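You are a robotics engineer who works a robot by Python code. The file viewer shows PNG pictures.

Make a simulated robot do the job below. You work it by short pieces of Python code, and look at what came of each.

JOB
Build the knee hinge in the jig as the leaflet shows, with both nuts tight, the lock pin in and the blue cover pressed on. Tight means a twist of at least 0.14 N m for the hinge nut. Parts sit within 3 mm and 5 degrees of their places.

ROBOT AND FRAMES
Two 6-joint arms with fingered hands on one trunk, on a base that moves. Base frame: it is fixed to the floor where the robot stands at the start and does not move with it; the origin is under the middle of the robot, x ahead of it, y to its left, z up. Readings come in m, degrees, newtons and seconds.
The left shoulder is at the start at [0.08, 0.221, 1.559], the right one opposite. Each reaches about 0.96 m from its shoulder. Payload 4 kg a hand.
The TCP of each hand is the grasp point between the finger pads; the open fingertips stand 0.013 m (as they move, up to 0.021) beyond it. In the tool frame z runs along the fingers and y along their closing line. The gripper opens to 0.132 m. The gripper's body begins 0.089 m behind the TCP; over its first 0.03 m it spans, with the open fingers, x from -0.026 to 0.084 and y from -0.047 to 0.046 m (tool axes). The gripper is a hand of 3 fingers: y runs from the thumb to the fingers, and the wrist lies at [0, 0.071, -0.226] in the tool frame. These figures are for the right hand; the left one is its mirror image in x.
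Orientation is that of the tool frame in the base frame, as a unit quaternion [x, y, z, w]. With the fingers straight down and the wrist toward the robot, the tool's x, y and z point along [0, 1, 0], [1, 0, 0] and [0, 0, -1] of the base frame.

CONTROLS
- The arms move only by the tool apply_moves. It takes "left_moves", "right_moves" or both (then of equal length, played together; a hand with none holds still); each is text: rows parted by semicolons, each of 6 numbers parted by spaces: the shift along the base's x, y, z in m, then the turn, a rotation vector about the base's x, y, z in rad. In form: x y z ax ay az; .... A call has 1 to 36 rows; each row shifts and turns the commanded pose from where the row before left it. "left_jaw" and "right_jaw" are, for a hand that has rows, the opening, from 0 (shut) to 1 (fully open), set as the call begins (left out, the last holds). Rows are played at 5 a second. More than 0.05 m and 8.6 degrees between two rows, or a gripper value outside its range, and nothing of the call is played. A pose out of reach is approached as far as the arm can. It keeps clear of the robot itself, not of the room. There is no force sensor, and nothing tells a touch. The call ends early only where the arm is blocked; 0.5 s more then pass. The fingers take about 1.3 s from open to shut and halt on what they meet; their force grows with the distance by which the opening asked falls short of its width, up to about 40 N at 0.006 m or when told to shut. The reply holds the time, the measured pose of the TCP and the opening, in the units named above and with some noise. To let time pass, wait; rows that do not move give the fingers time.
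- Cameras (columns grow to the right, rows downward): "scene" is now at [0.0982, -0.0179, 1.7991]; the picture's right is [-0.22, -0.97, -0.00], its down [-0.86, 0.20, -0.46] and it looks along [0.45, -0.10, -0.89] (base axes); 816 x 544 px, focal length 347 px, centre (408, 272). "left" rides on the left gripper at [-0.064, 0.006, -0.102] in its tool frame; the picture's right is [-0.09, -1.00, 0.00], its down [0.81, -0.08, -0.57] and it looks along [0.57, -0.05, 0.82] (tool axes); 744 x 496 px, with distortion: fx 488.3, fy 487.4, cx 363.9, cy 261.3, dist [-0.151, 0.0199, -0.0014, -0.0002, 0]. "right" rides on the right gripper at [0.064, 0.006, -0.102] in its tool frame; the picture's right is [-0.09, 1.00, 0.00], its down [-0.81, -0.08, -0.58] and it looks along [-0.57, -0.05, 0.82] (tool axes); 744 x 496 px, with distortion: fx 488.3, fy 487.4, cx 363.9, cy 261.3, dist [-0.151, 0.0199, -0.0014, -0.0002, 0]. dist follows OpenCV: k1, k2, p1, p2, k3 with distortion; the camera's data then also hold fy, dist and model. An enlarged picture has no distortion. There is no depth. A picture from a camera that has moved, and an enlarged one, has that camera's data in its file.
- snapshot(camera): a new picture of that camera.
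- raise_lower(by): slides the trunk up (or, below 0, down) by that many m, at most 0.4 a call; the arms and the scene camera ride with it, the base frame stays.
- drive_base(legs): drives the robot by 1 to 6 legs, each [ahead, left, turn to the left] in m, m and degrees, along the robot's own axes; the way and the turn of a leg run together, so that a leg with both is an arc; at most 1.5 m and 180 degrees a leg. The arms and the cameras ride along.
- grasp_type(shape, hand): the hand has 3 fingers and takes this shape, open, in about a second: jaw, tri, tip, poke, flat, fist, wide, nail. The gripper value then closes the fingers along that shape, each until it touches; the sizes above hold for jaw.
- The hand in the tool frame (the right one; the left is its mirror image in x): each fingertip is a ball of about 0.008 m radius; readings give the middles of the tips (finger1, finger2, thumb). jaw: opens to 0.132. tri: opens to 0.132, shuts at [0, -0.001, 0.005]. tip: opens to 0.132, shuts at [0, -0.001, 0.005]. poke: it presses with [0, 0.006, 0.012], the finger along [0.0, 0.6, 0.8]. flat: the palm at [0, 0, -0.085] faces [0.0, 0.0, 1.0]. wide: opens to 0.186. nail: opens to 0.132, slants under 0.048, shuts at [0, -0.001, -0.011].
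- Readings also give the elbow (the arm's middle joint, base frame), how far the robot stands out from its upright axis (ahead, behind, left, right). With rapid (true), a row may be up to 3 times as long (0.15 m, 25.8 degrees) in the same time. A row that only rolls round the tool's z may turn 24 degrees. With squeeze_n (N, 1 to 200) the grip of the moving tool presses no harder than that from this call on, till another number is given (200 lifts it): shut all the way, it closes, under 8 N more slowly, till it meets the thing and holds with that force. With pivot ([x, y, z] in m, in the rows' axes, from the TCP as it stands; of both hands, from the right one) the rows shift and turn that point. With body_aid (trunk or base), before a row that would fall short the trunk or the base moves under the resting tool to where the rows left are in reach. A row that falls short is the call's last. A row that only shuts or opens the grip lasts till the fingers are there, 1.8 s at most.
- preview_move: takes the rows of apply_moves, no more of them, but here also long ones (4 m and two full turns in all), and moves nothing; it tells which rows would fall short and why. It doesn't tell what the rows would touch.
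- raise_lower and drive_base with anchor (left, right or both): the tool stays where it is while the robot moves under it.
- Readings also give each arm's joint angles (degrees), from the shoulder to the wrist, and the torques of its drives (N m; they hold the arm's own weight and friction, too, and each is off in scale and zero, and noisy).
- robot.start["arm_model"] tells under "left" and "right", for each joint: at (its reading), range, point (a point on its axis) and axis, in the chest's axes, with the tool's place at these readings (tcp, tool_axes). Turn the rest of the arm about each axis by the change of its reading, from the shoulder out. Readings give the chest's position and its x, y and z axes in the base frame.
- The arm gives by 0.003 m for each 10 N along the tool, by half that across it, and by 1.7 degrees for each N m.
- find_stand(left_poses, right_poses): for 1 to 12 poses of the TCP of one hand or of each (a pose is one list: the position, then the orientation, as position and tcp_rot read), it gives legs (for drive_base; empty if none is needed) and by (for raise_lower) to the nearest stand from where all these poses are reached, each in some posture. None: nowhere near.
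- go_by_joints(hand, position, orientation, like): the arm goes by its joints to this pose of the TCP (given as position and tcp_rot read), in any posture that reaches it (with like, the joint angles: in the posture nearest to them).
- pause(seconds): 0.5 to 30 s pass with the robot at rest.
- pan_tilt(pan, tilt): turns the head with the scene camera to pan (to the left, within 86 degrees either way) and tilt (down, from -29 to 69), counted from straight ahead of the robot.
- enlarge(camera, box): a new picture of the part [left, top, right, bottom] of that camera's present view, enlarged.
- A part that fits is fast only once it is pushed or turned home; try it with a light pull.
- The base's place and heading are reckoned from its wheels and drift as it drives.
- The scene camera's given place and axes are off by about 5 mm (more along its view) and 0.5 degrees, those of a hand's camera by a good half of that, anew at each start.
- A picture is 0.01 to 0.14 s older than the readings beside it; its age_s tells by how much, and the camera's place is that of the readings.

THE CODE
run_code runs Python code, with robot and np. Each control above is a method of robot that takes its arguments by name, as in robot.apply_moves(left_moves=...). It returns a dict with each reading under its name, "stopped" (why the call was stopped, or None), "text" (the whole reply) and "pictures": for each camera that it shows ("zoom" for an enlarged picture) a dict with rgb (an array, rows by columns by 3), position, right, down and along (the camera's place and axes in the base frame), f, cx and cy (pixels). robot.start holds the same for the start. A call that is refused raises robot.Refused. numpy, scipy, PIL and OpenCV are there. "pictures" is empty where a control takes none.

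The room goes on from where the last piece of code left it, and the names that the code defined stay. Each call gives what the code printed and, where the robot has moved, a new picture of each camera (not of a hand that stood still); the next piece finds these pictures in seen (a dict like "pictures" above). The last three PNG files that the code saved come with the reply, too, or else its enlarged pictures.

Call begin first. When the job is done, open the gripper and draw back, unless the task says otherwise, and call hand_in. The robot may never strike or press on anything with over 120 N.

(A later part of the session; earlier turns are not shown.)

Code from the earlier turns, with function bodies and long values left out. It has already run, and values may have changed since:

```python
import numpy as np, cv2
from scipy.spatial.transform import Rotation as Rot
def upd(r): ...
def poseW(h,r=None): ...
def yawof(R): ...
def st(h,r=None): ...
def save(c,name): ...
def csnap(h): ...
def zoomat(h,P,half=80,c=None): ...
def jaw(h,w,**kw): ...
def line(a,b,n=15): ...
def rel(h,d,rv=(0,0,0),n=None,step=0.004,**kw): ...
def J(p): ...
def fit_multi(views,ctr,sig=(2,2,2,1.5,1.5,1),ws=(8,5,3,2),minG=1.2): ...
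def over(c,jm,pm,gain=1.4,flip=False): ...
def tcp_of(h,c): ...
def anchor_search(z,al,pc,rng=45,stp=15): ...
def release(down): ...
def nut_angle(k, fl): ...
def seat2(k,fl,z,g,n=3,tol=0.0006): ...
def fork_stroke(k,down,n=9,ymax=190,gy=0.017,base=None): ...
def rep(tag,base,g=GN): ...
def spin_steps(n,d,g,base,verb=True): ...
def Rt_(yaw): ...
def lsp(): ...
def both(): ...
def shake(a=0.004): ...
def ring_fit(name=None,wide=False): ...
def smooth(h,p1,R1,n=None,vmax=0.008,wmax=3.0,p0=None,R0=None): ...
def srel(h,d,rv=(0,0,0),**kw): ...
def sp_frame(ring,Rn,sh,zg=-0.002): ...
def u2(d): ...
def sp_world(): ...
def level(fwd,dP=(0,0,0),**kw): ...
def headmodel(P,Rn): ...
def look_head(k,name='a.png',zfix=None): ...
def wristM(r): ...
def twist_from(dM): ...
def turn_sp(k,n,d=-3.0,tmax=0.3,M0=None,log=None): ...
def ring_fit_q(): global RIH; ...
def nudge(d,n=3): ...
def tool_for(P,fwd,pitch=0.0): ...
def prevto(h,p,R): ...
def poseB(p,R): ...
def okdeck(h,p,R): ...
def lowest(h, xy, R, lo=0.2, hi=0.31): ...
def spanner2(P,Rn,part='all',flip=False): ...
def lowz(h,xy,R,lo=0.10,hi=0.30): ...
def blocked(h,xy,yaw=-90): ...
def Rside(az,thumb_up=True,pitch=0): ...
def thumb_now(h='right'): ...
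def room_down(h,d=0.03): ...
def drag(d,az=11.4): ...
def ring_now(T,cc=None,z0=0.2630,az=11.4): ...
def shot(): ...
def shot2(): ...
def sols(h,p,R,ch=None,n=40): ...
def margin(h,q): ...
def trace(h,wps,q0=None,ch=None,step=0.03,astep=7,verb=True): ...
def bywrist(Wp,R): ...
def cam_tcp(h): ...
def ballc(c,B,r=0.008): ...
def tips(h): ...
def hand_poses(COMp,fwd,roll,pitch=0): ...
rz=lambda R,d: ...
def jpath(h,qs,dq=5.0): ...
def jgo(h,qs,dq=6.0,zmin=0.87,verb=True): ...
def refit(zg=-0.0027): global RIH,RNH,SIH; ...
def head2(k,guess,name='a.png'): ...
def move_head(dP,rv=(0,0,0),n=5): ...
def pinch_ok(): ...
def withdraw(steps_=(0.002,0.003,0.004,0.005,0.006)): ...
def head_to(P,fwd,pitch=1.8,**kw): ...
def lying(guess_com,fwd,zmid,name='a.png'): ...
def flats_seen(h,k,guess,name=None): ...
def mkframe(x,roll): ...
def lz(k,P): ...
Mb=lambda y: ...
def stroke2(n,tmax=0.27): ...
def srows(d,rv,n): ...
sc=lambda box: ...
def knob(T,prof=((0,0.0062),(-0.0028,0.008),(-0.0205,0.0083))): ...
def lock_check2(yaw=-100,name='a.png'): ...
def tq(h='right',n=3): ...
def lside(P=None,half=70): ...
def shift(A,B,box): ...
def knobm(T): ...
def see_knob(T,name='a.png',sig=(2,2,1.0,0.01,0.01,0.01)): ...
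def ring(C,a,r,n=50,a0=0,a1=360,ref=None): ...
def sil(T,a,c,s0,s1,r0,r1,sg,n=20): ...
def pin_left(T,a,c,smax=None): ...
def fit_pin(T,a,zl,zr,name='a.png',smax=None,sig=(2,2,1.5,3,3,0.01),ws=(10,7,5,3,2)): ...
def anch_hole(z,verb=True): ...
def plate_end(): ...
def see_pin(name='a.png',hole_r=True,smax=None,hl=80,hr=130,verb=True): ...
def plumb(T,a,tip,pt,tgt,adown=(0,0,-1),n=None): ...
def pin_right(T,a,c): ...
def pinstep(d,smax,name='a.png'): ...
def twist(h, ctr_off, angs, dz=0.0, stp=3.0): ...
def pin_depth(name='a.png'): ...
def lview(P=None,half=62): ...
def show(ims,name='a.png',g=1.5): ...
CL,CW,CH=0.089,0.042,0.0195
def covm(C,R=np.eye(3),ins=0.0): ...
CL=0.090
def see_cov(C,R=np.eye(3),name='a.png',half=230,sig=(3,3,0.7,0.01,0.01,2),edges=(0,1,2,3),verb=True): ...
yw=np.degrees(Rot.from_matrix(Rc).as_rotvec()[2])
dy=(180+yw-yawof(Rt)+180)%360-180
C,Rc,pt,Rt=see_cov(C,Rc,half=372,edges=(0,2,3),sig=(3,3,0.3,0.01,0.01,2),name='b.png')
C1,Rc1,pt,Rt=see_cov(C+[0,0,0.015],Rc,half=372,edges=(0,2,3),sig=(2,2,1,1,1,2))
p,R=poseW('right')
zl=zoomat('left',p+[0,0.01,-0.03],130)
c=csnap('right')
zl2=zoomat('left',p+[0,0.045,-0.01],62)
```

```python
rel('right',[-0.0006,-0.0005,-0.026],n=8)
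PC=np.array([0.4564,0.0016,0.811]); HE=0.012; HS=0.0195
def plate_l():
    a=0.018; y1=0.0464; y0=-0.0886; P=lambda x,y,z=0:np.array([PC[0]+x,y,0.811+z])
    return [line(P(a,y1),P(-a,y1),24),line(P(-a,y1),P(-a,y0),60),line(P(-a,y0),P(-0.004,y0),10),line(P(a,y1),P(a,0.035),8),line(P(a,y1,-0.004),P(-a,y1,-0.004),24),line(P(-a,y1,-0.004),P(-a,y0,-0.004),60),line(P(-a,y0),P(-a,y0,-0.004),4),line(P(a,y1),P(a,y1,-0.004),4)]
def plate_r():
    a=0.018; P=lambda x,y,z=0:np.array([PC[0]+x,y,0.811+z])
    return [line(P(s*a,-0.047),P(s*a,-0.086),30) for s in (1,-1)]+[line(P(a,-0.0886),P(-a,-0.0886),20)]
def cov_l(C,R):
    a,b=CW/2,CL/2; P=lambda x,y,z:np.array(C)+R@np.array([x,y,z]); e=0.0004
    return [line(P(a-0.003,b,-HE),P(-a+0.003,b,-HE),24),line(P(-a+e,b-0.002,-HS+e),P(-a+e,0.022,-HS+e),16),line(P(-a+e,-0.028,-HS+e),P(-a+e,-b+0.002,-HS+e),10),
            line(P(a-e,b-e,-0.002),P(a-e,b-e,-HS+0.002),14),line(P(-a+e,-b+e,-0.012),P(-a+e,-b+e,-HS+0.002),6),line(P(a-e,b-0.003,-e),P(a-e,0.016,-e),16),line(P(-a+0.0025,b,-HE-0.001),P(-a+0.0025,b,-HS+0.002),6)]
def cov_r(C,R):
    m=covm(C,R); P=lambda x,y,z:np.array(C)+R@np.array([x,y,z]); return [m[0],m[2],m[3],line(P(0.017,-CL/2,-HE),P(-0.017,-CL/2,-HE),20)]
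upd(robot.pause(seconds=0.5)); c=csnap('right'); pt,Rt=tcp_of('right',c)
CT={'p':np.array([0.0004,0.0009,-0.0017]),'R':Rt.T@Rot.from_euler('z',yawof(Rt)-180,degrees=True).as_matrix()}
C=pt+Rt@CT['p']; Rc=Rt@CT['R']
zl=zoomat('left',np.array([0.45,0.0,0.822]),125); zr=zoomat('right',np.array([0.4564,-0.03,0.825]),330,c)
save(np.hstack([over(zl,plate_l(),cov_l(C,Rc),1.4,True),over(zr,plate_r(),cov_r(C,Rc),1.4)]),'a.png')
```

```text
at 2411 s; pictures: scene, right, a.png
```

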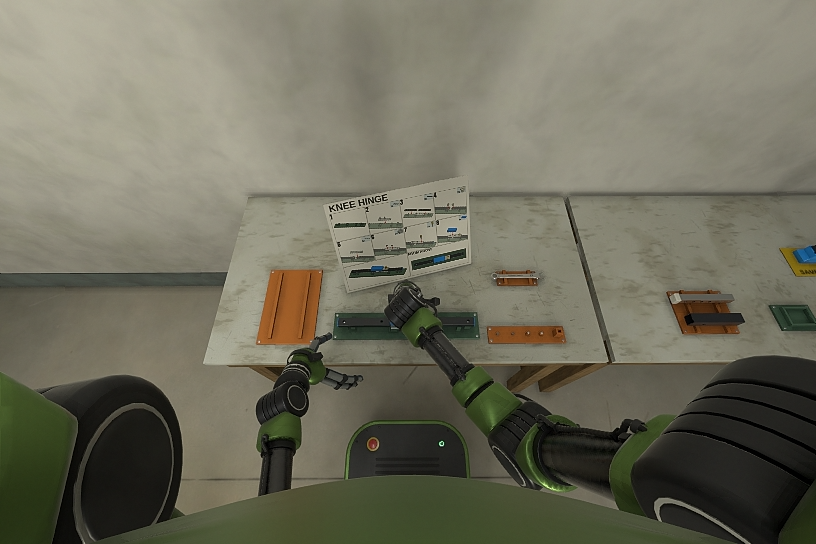

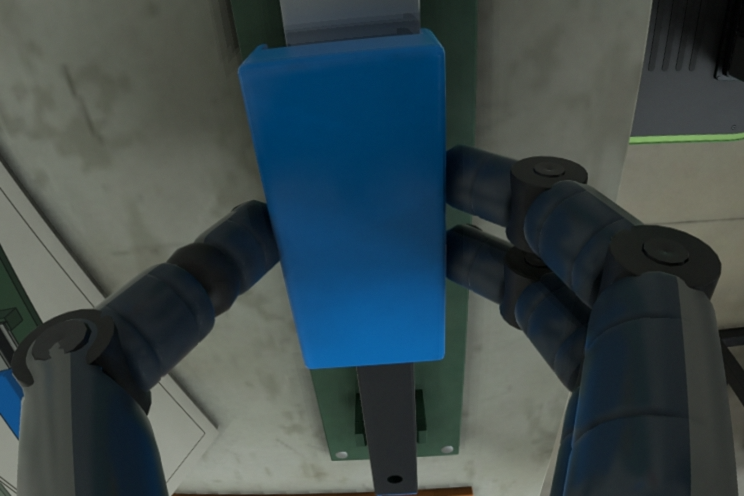

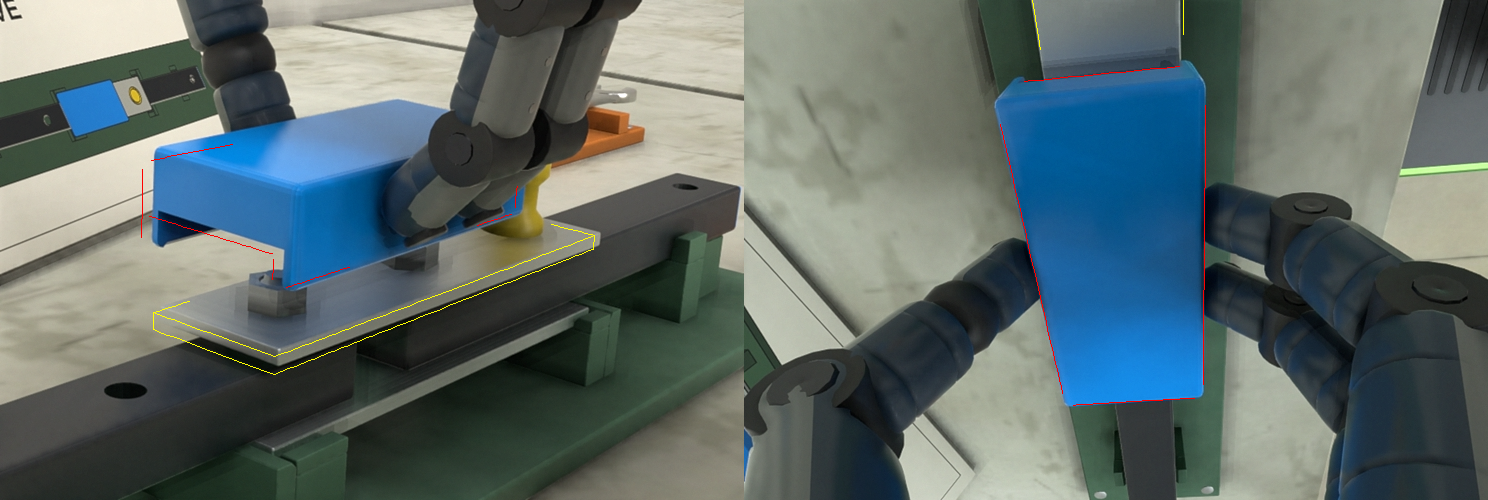

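```python
def see_cover(name='a.png',lmask=None,verb=True,rplate=True):
    upd(robot.pause(seconds=0.5)); c=csnap('right'); pt,Rt=tcp_of('right',c); C=pt+Rt@CT['p']; Rc=Rt@CT['R']
    zl=zoomat('left',np.array([0.45,0.0,0.818]),120); zr=zoomat('right',np.array([0.4564,-0.045,0.82]),190,c); zf=c
    pl=plate_l() if lmask is None else lmask
    zl,i1=anchor_search(zl,pl,PC,rng=22)
    # cover against the right camera
    x,tf,i2=fit_multi([(zr,cov_r(C,Rc)),(zf,cov_r(C,Rc)[:3])],C,sig=(1.5,1,1,0.7,0.7,1),ws=(6,4,3,2),minG=0.8); C=C+x[:3]; Rc=Rot.from_rotvec(x[3:]).as_matrix()@Rc
    CT['p']=Rt.T@(C-pt); CT['R']=Rt.T@Rc
    # plate against the right camera (with the jig's long lines for heading)
    m=plate_r()[:2]; xp,tfp,i3=fit_multi([(zr,m)],np.array([0.4564,-0.052,0.811]),sig=(2,0.01,0.7,0.01,0.01,0.01),ws=(8,5,3,2),minG=0.8)
    dxe=(C+Rc@np.array([0,-0.045,-0.015]))[0]-(0.4564+xp[0])
    imr=over(zr,tfp(m),cov_r(C,Rc),1.4)
    # cover against the left camera, X held
    C2=C-[xp[0],0,0]
    x,tf,i4=fit_multi([(zl,cov_l(C2,Rc))],C2,sig=(0.3,3,2,0.7,0.7,0.7),ws=(12,8,5,3,2),minG=0.8); C2=C2+x[:3]; R2=Rot.from_rotvec(x[3:]).as_matrix()@Rc
    save(np.hstack([over(zl,pl,cov_l(C2,R2),1.4,True),imr]),name)
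    ends=[(C2+R2@np.array([0,s*0.045,-0.015]))[0]-PC[0] for s in (1,-1)]
    if verb: print('inl',i1,i2['inl'],i3['inl'],i4['inl'],'| top centre - plate mm',((C2-PC)*1000).round(2),'rot L',np.degrees(Rot.from_matrix(R2).as_rotvec()).round(2),'rot R',np.degrees(Rot.from_matrix(Rc).as_rotvec()).round(2),'| X at -Y end by right cam %.2f'%(dxe*1000),'ends L',(np.array(ends)*1000).round(2),'in tool',(CT['p']*1000).round(1))
    return C2,R2,dxe
C2,R2,dxe=see_cover()
```

```text
inl (np.int64(-6), np.int64(6), 0.89) 0.98 0.67 0.74 | top centre - plate mm [ 1.66 -1.49 32.74] rot L [ 0.47 -0.83 -0.04] rot R [-0.36 -0.48  0.06] | X at -Y end by right cam 1.97 ends L [1.91 1.85] in tool [ 0.4  0.8 -2. ]
at 2411 s; pictures: scene, a.png
```

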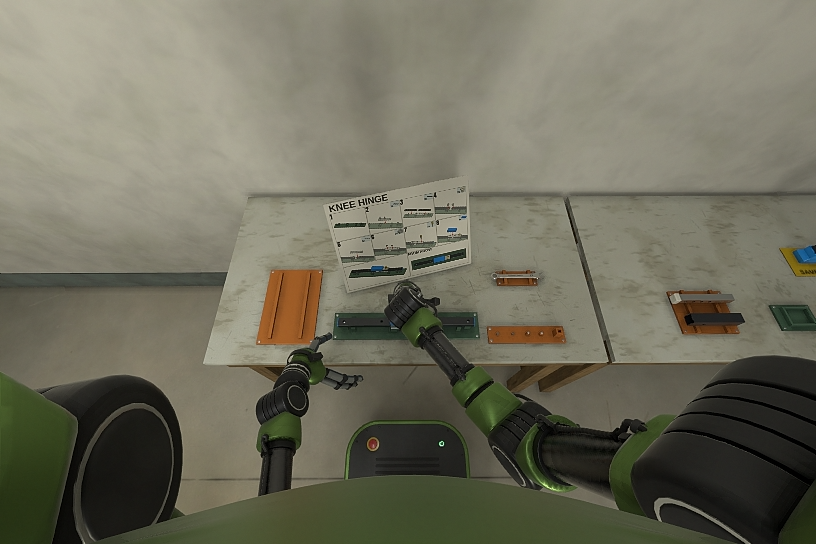

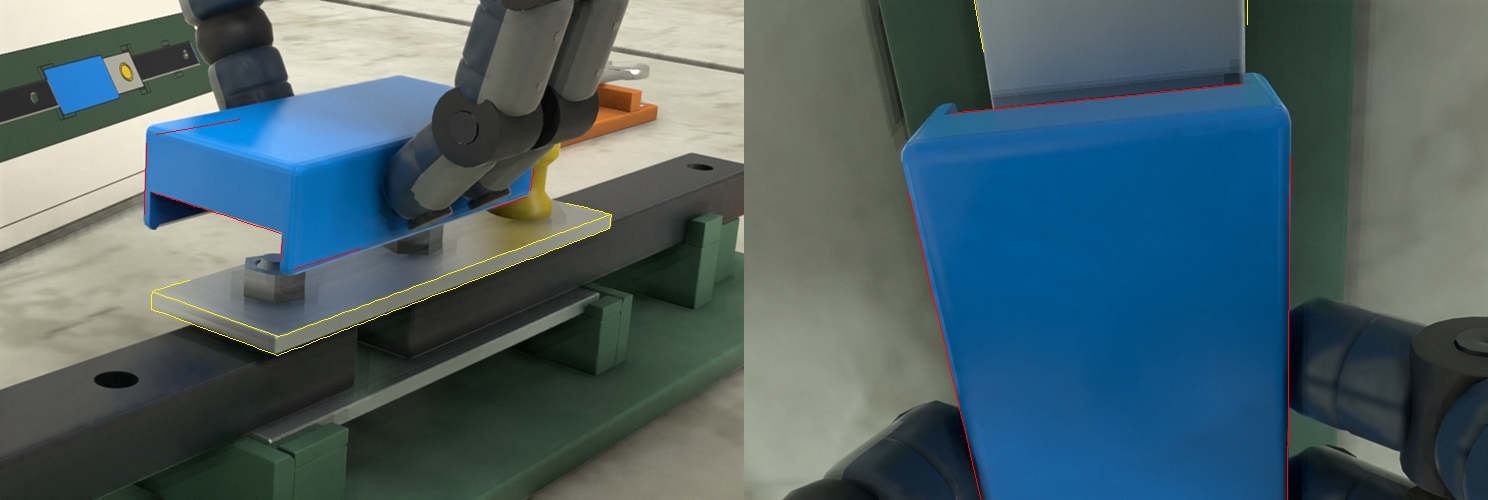

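```python
HE=0.0128; HS=0.0203
rel('right',[-0.0019,0.0015,-0.0105],(0,0.5,-0.7),n=7)
def plate_l2():
    m=plate_l(); return [m[0],m[1],m[2],m[4],m[5],m[6],m[7]]
C2,R2,dxe=see_cover(lmask=plate_l2()); T0=tq(n=2)
```

```text
inl (np.int64(-9), np.int64(7), 0.97) 0.99 0.67 0.58 | top centre - plate mm [-0.3   0.85 24.37] rot L [-0.49 -0.94 -0.57] rot R [-0.74 -0.55 -0.45] | X at -Y end by right cam -0.45 ends L [ 0.39 -0.51] in tool [ 0.2  0.8 -2. ]
at 2415 s; pictures: scene, right, a.png
```

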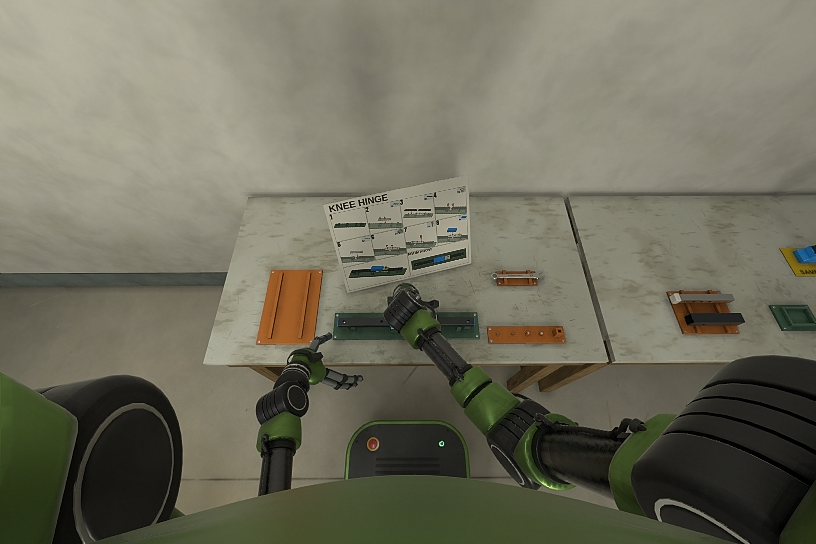

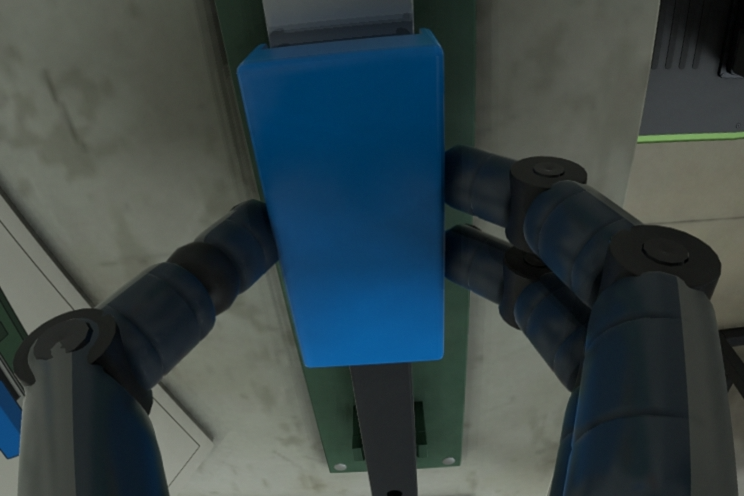

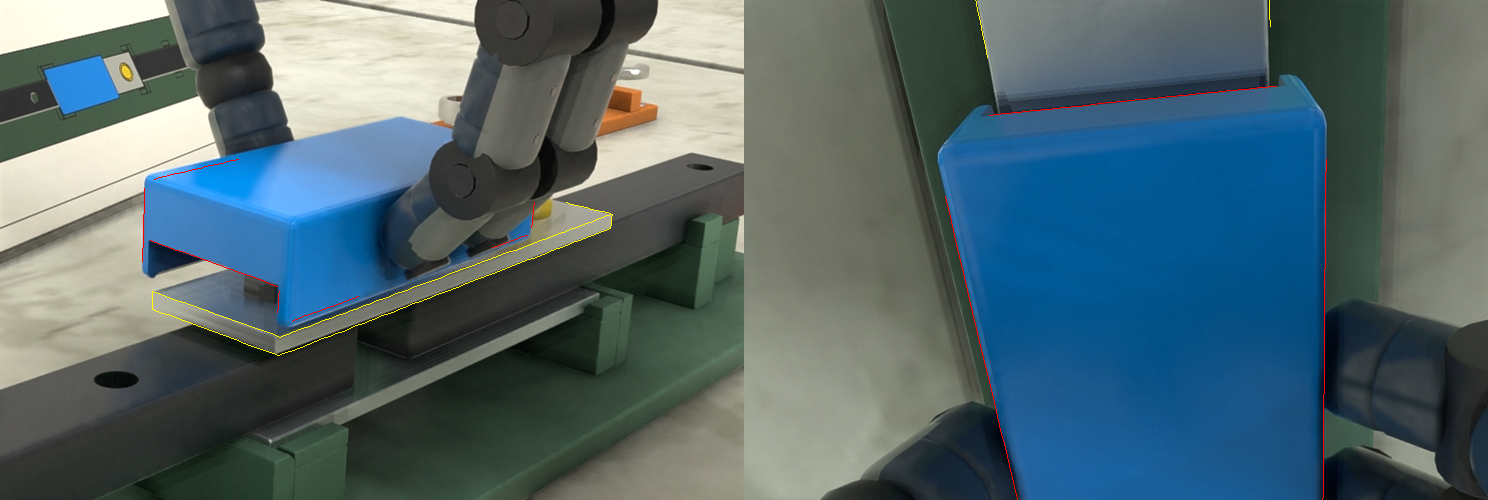

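```python
rel('right',[0.0003,-0.0005,-0.003],(0.4,0.5,0),n=4); print((tq(n=2)-T0).round(2))
def ends(name='b.png'):
    zl=zoomat('left',np.array([0.455,0.044,0.815]),62); p,R=poseW('right'); zr=zoomat('right',np.array([0.4564,-0.045,0.813]),124)
    show([np.asarray(zl['rgb'])[::-1,::-1],np.asarray(zr['rgb'])],name,g=1.6)
C2,R2,dxe=see_cover(lmask=plate_l2()); ends()
```

```text
[ 0.    0.3   0.06 -0.04  0.03 -0.01 -0.  ]
inl (np.int64(-8), np.int64(6), 0.93) 0.96 0.71 0.68 | top centre - plate mm [ 0.62 -0.47 18.82] rot L [ 1.61 -0.66 -0.55] rot R [-0.88  0.23 -0.52] | X at -Y end by right cam 0.30 ends L [1.22 0.37] in tool [ 0.2  0.5 -1.7]
at 2417 s; pictures: scene, right, a.png, b.png
```

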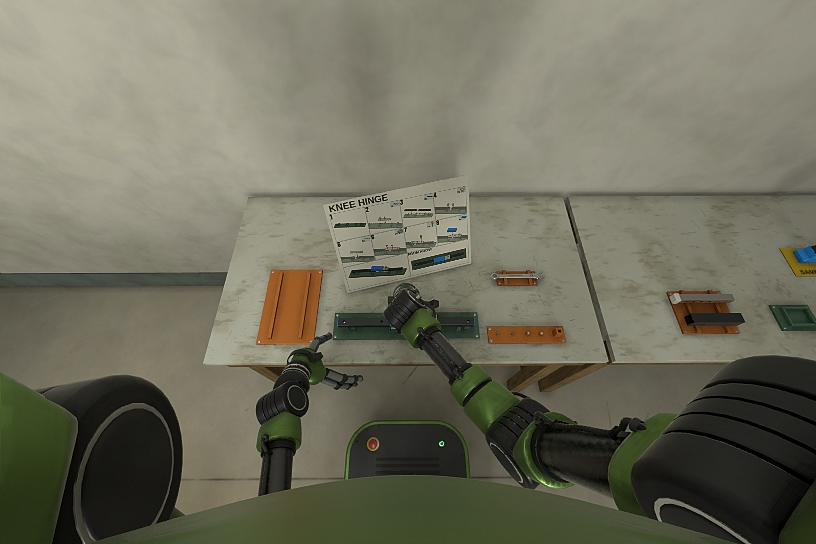

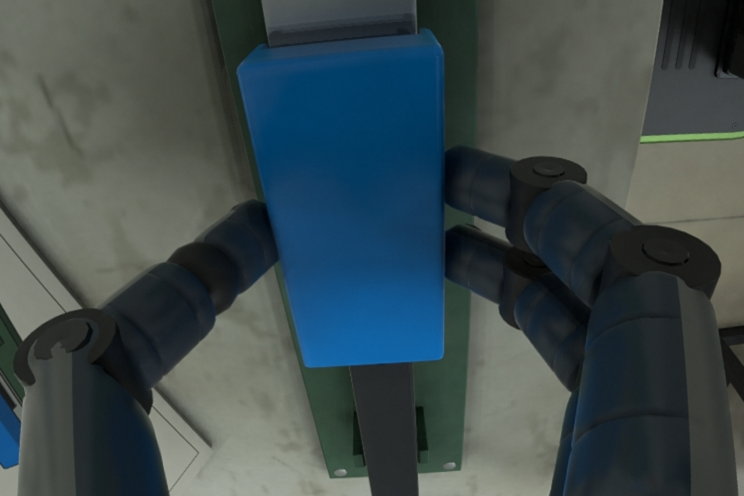

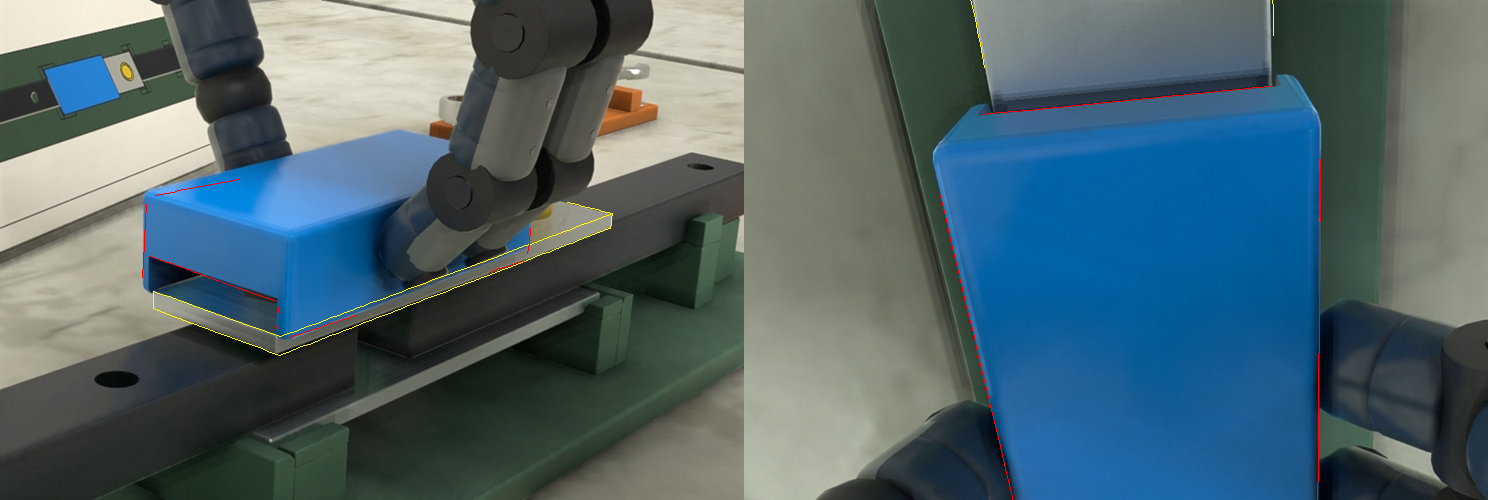

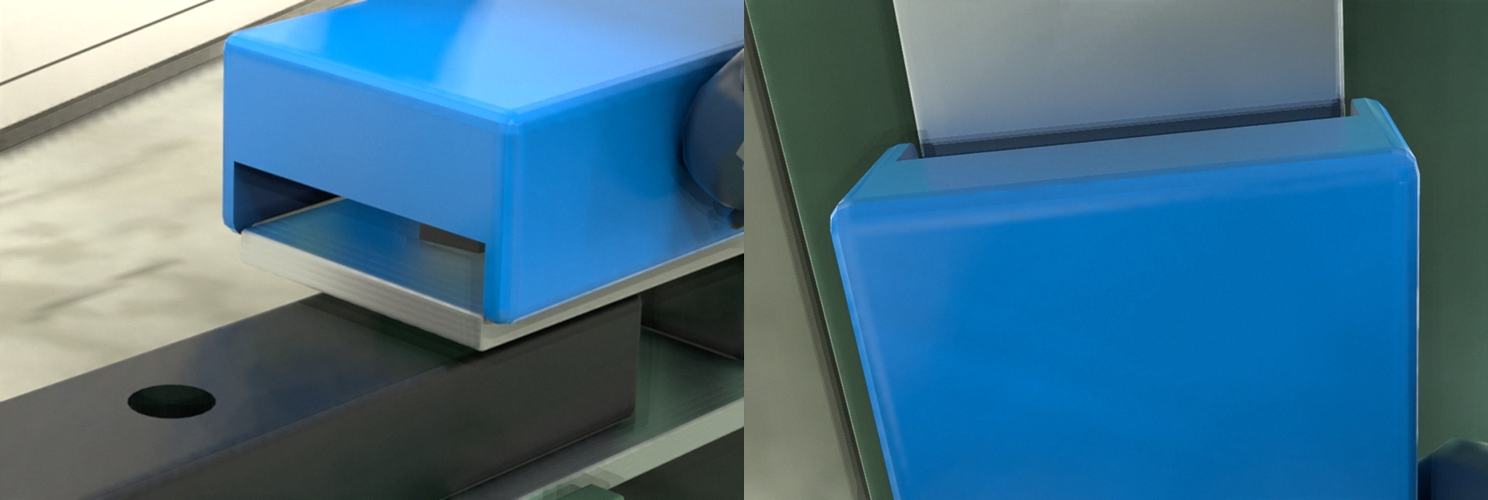

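```python
for i in range(5):
    rel('right',[0,0,-0.0018],n=3); dT=tq(n=2)-T0; print(dT.round(2),poseW('right')[0])
    if dT[1]<-2.5: break
ends(); tips('right')
```

```text
[-0.26  0.05 -0.08 -0.35  0.13 -0.06 -0.03] [0.4567 0.0013 0.8282]
[-0.1  -0.59  0.19 -0.38  0.08 -0.22 -0.05] [0.4554 0.0018 0.827 ]
[-0.29 -0.62  0.11 -0.74  0.24 -0.2  -0.  ] [0.4558 0.0022 0.8248]
[-0.43 -0.05  0.01 -0.43  0.23 -0.15 -0.01] [0.4556 0.003  0.8228]
[ 0.04 -1.68  0.06 -1.09  0.03 -0.37 -0.1 ] [0.4559 0.0027 0.8222]
right 0.038 [[0.0113, 0.0267, 0.0048], [-0.0121, 0.0265, 0.0044], [0.0, -0.0282, 0.0039]]
at 2427 s; pictures: scene, right, b.png
```

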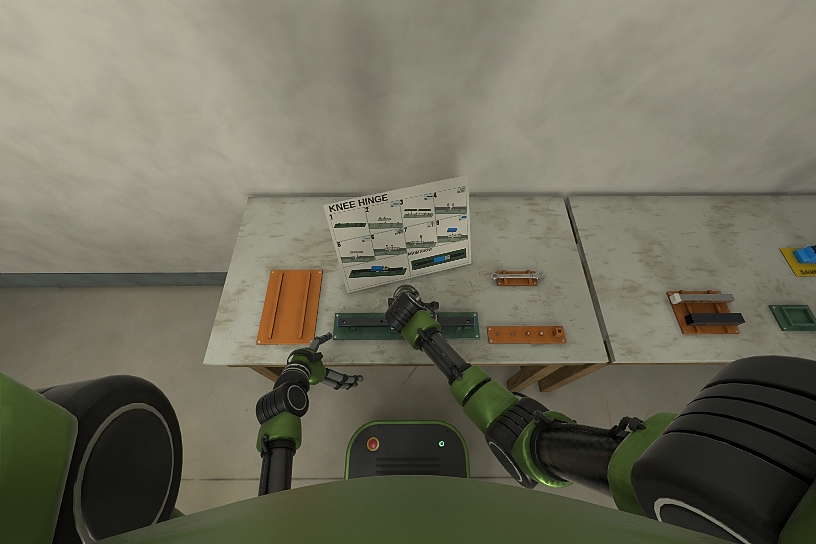

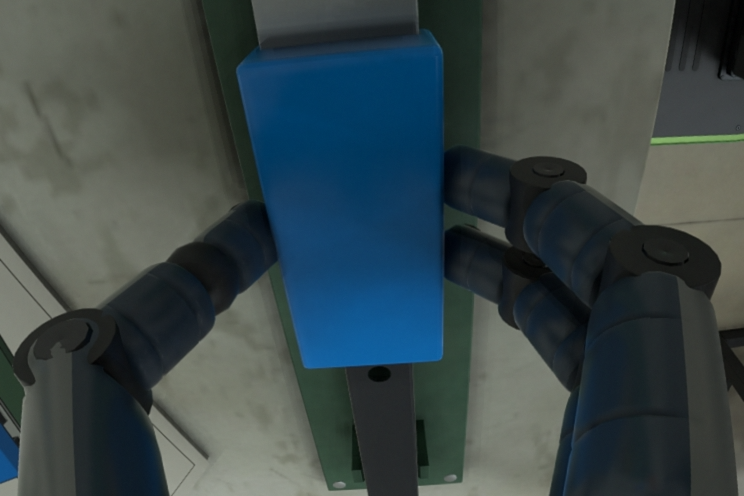

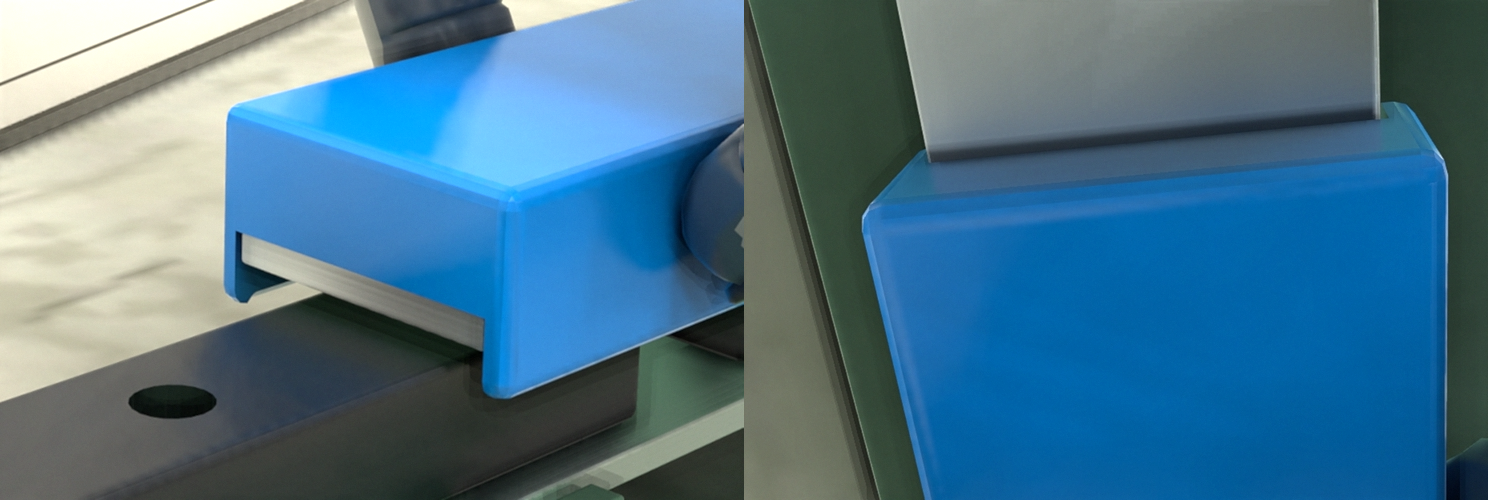

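```python
rel('right',[0.0005,0,-0.0015],n=3); print((tq(n=2)-T0).round(2))
jaw('right',0.056); upd(robot.pause(seconds=0.5)); tips('right')
rel('right',[0,0,0.03],n=5); jaw('right',0.008,squeeze_n=40); upd(robot.pause(seconds=0.5)); tips('right')
def sideview(name='a.png'):
    zl=zoomat('left',np.array([0.45,0.0,0.815]),110); zr=zoomat('right',np.array([0.4564,-0.02,0.823]),260)
    show([np.asarray(zl['rgb'])[::-1,::-1],np.asarray(zr['rgb'])],name,g=1.5); return zl,zr
zl0,zr0=sideview(); ends(); st('right')
```

```text
[-0.22 -2.54  0.   -3.02  0.5  -0.26  0.08]
right 0.0557 [[0.0124, 0.0362, 0.0052], [-0.0118, 0.0354, 0.0046], [0.0001, -0.037, 0.0036]]
right 0.0071 [[0.0119, 0.012, 0.0043], [-0.0119, 0.0121, 0.0053], [0.0001, -0.0127, 0.0042]]
right p [0.4577 0.001  0.8495] yaw 179.5 z [-0.017 -0.    -1.   ] w 0.0071 q [-36.1, 1.3, 0.0, 81.0, -28.0, -52.7, -132.4] t 2434.7
at 2435 s; pictures: scene, right, a.png, b.png
```

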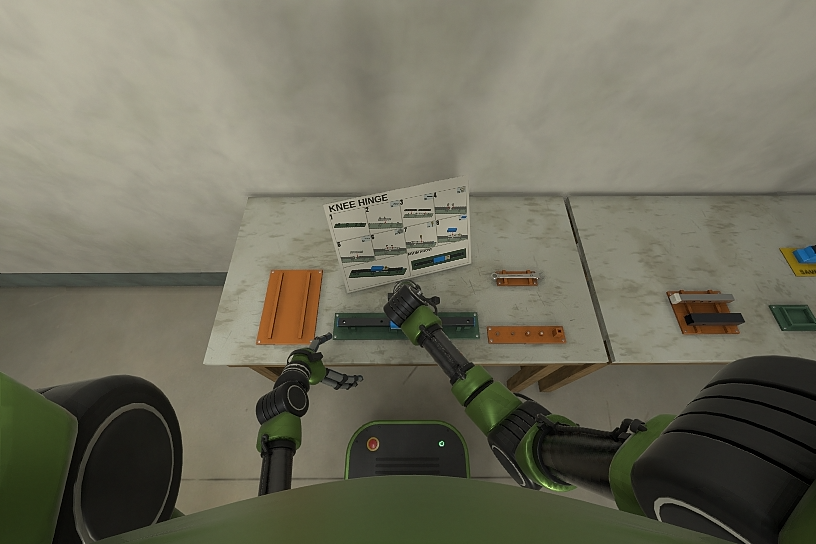

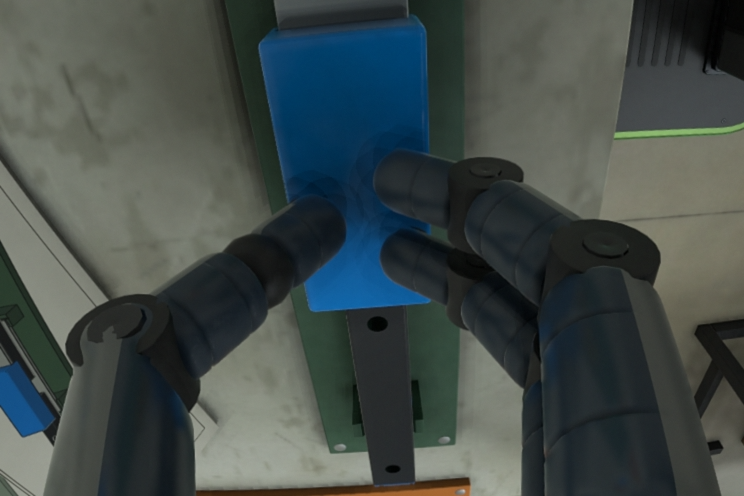

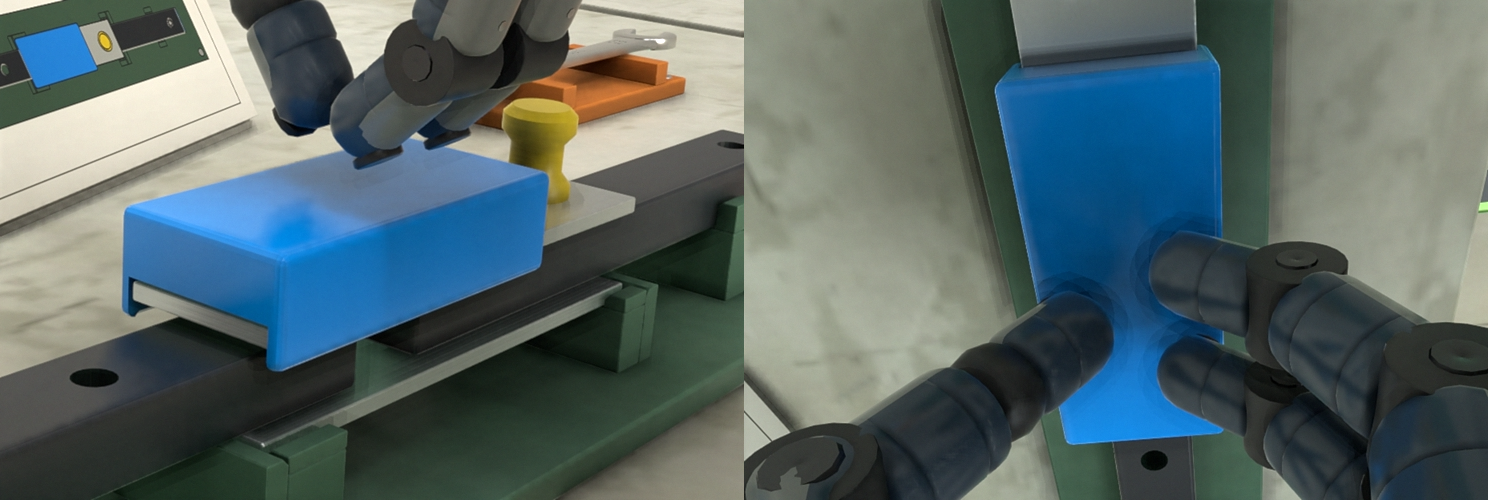

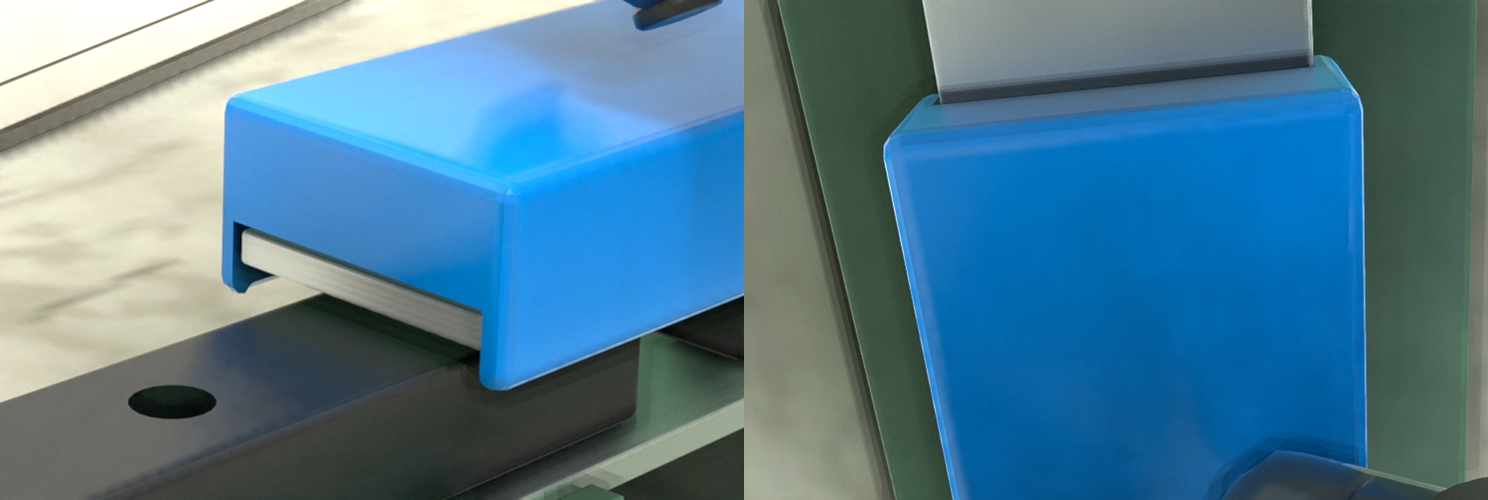

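```python
rel('right',[-0.0005,0,-0.008],(0,-1.0,0),n=4); T0=tq(n=2)
for i in range(10):
    rel('right',[0,0,-0.002],n=3); dT=tq(n=1)-T0; print(dT.round(2),poseW('right')[0])
    if dT[1]<-11: break
tips('right'); zl1,zr1=sideview('b.png')
rel('right',[0,0,0.012],n=5); rel('right',[0,0,0.02],n=3); upd(robot.pause(seconds=0.5)); ends('a.png')
```

```text
[-0.37 -1.32  0.1  -1.02  0.24 -0.02  0.  ] [0.4556 0.0015 0.8407]
[-1.58 -2.68 -0.02 -2.14  0.39  0.13  0.16] [0.4556 0.0016 0.8405]
[-0.8  -2.42  0.   -3.3   0.62  0.26  0.18] [0.4559 0.0015 0.8404]
[-1.52 -3.97  0.07 -5.83  0.85  0.37  0.34] [0.4561 0.0017 0.8405]
[-0.54 -6.76 -0.06 -6.73  0.76  0.11  0.2 ] [0.4559 0.0017 0.8404]
[-0.48 -7.2   0.07 -8.01  0.89  0.22  0.24] [0.4555 0.0016 0.8404]
[-0.96 -9.06  0.07 -9.47  1.12  0.28  0.42] [0.4563 0.0002 0.8392]
[ -1.13  -9.54  -0.04 -11.3    1.34   0.41   0.46] [0.456  0.0002 0.8395]
[ -1.81 -11.52   0.08 -12.71   1.68   0.37   0.62] [0.4569 0.0002 0.8395]
right 0.0066 [[0.0119, 0.012, 0.0043], [-0.0119, 0.0121, 0.0053], [0.0, -0.0115, 0.0033]]
at 2453 s; pictures: scene, right, b.png, a.png
```

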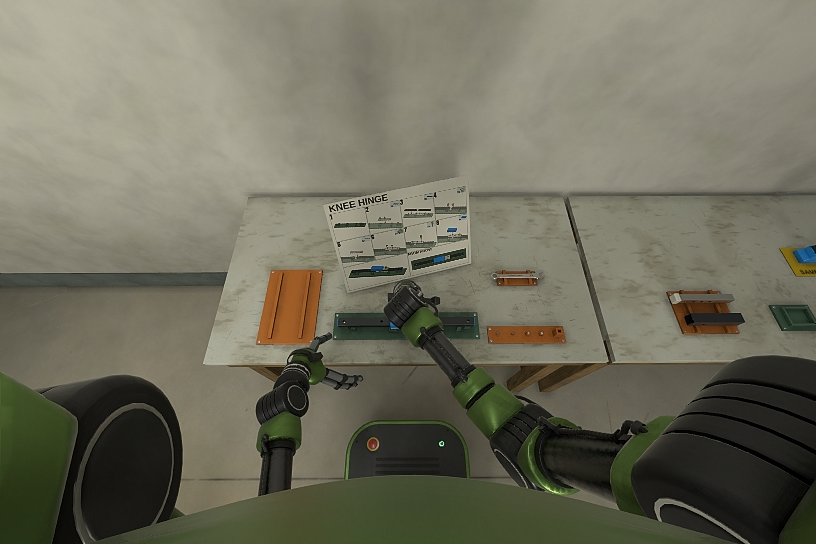

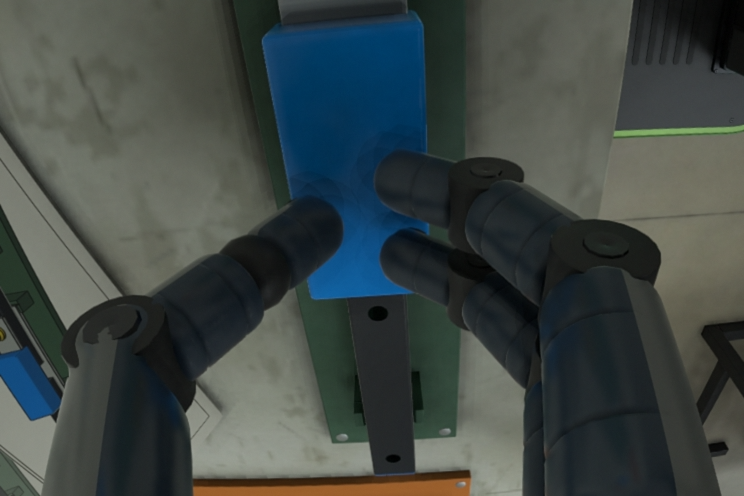

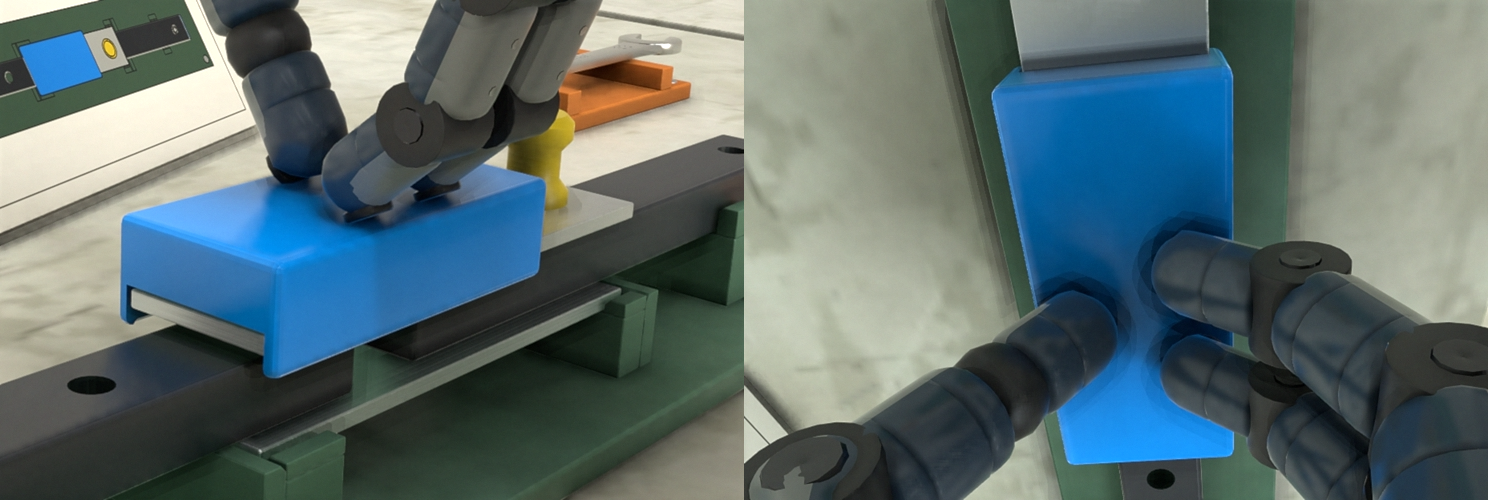

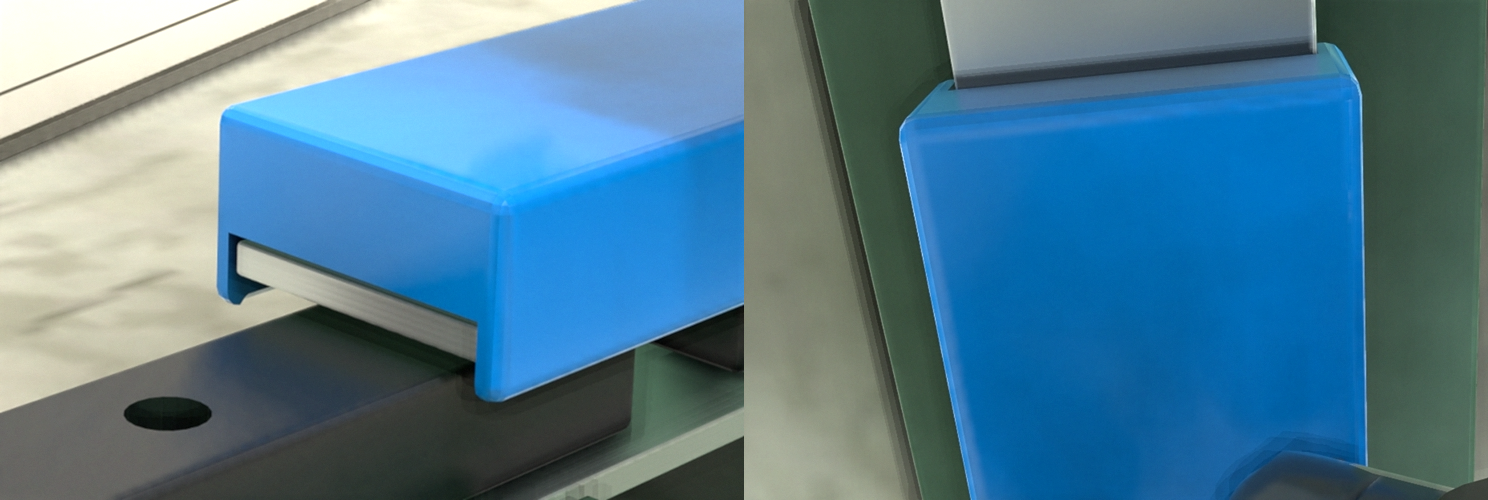

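```python
jaw('right',0.056,squeeze_n=7); upd(robot.pause(seconds=0.5))
c=csnap('right'); pt,Rt=tcp_of('right',c)
C,Rc,pt,Rt=see_cov(np.array([0.4564,0.0016,0.8245]),Rot.from_euler('z',-0.6,degrees=True).as_matrix(),half=300,edges=(0,2,3),sig=(3,3,0.3,0.01,0.01,2),name='c.png')
rel('right',C+[0.0007,0,0.0005]-pt,n=7); T0=tq(n=2)
jaw('right',0.047,squeeze_n=7); jaw('right',0.0,squeeze_n=7); upd(robot.pause(seconds=0.5)); tips('right'); T1=tq(n=2); print((T1-T0).round(2))
def endz(): return np.asarray(zoomat('left',np.array([0.452,0.035,0.807]),70)['rgb'])[::-1,::-1]
e0=endz(); p0=poseW('right')[0]
rel('right',[0,0,0.003],n=5); print((tq(n=2)-T1).round(2),poseW('right')[0]-p0); e1=endz(); show([e0,e1])
```

```text
cover [0.4559 0.0012 0.8251] rot [-0.   -0.   -0.46] 1.0 in tool mm [ 0.9 -0.4 30.3] tcp [0.4554 0.002  0.8554] yaw 179.5
right 0.0386 [[0.0124, 0.0281, 0.0053], [-0.0119, 0.0278, 0.0054], [-0.0008, -0.0284, 0.0044]]
[-0.22  0.15  0.09  0.19  0.02 -0.08 -0.01]
[ 0.43  3.85  0.    2.38 -0.26  0.47 -0.01] [ 0.0007 -0.0018 -0.0004]
at 2464 s; pictures: scene, right, c.png, a.png
```

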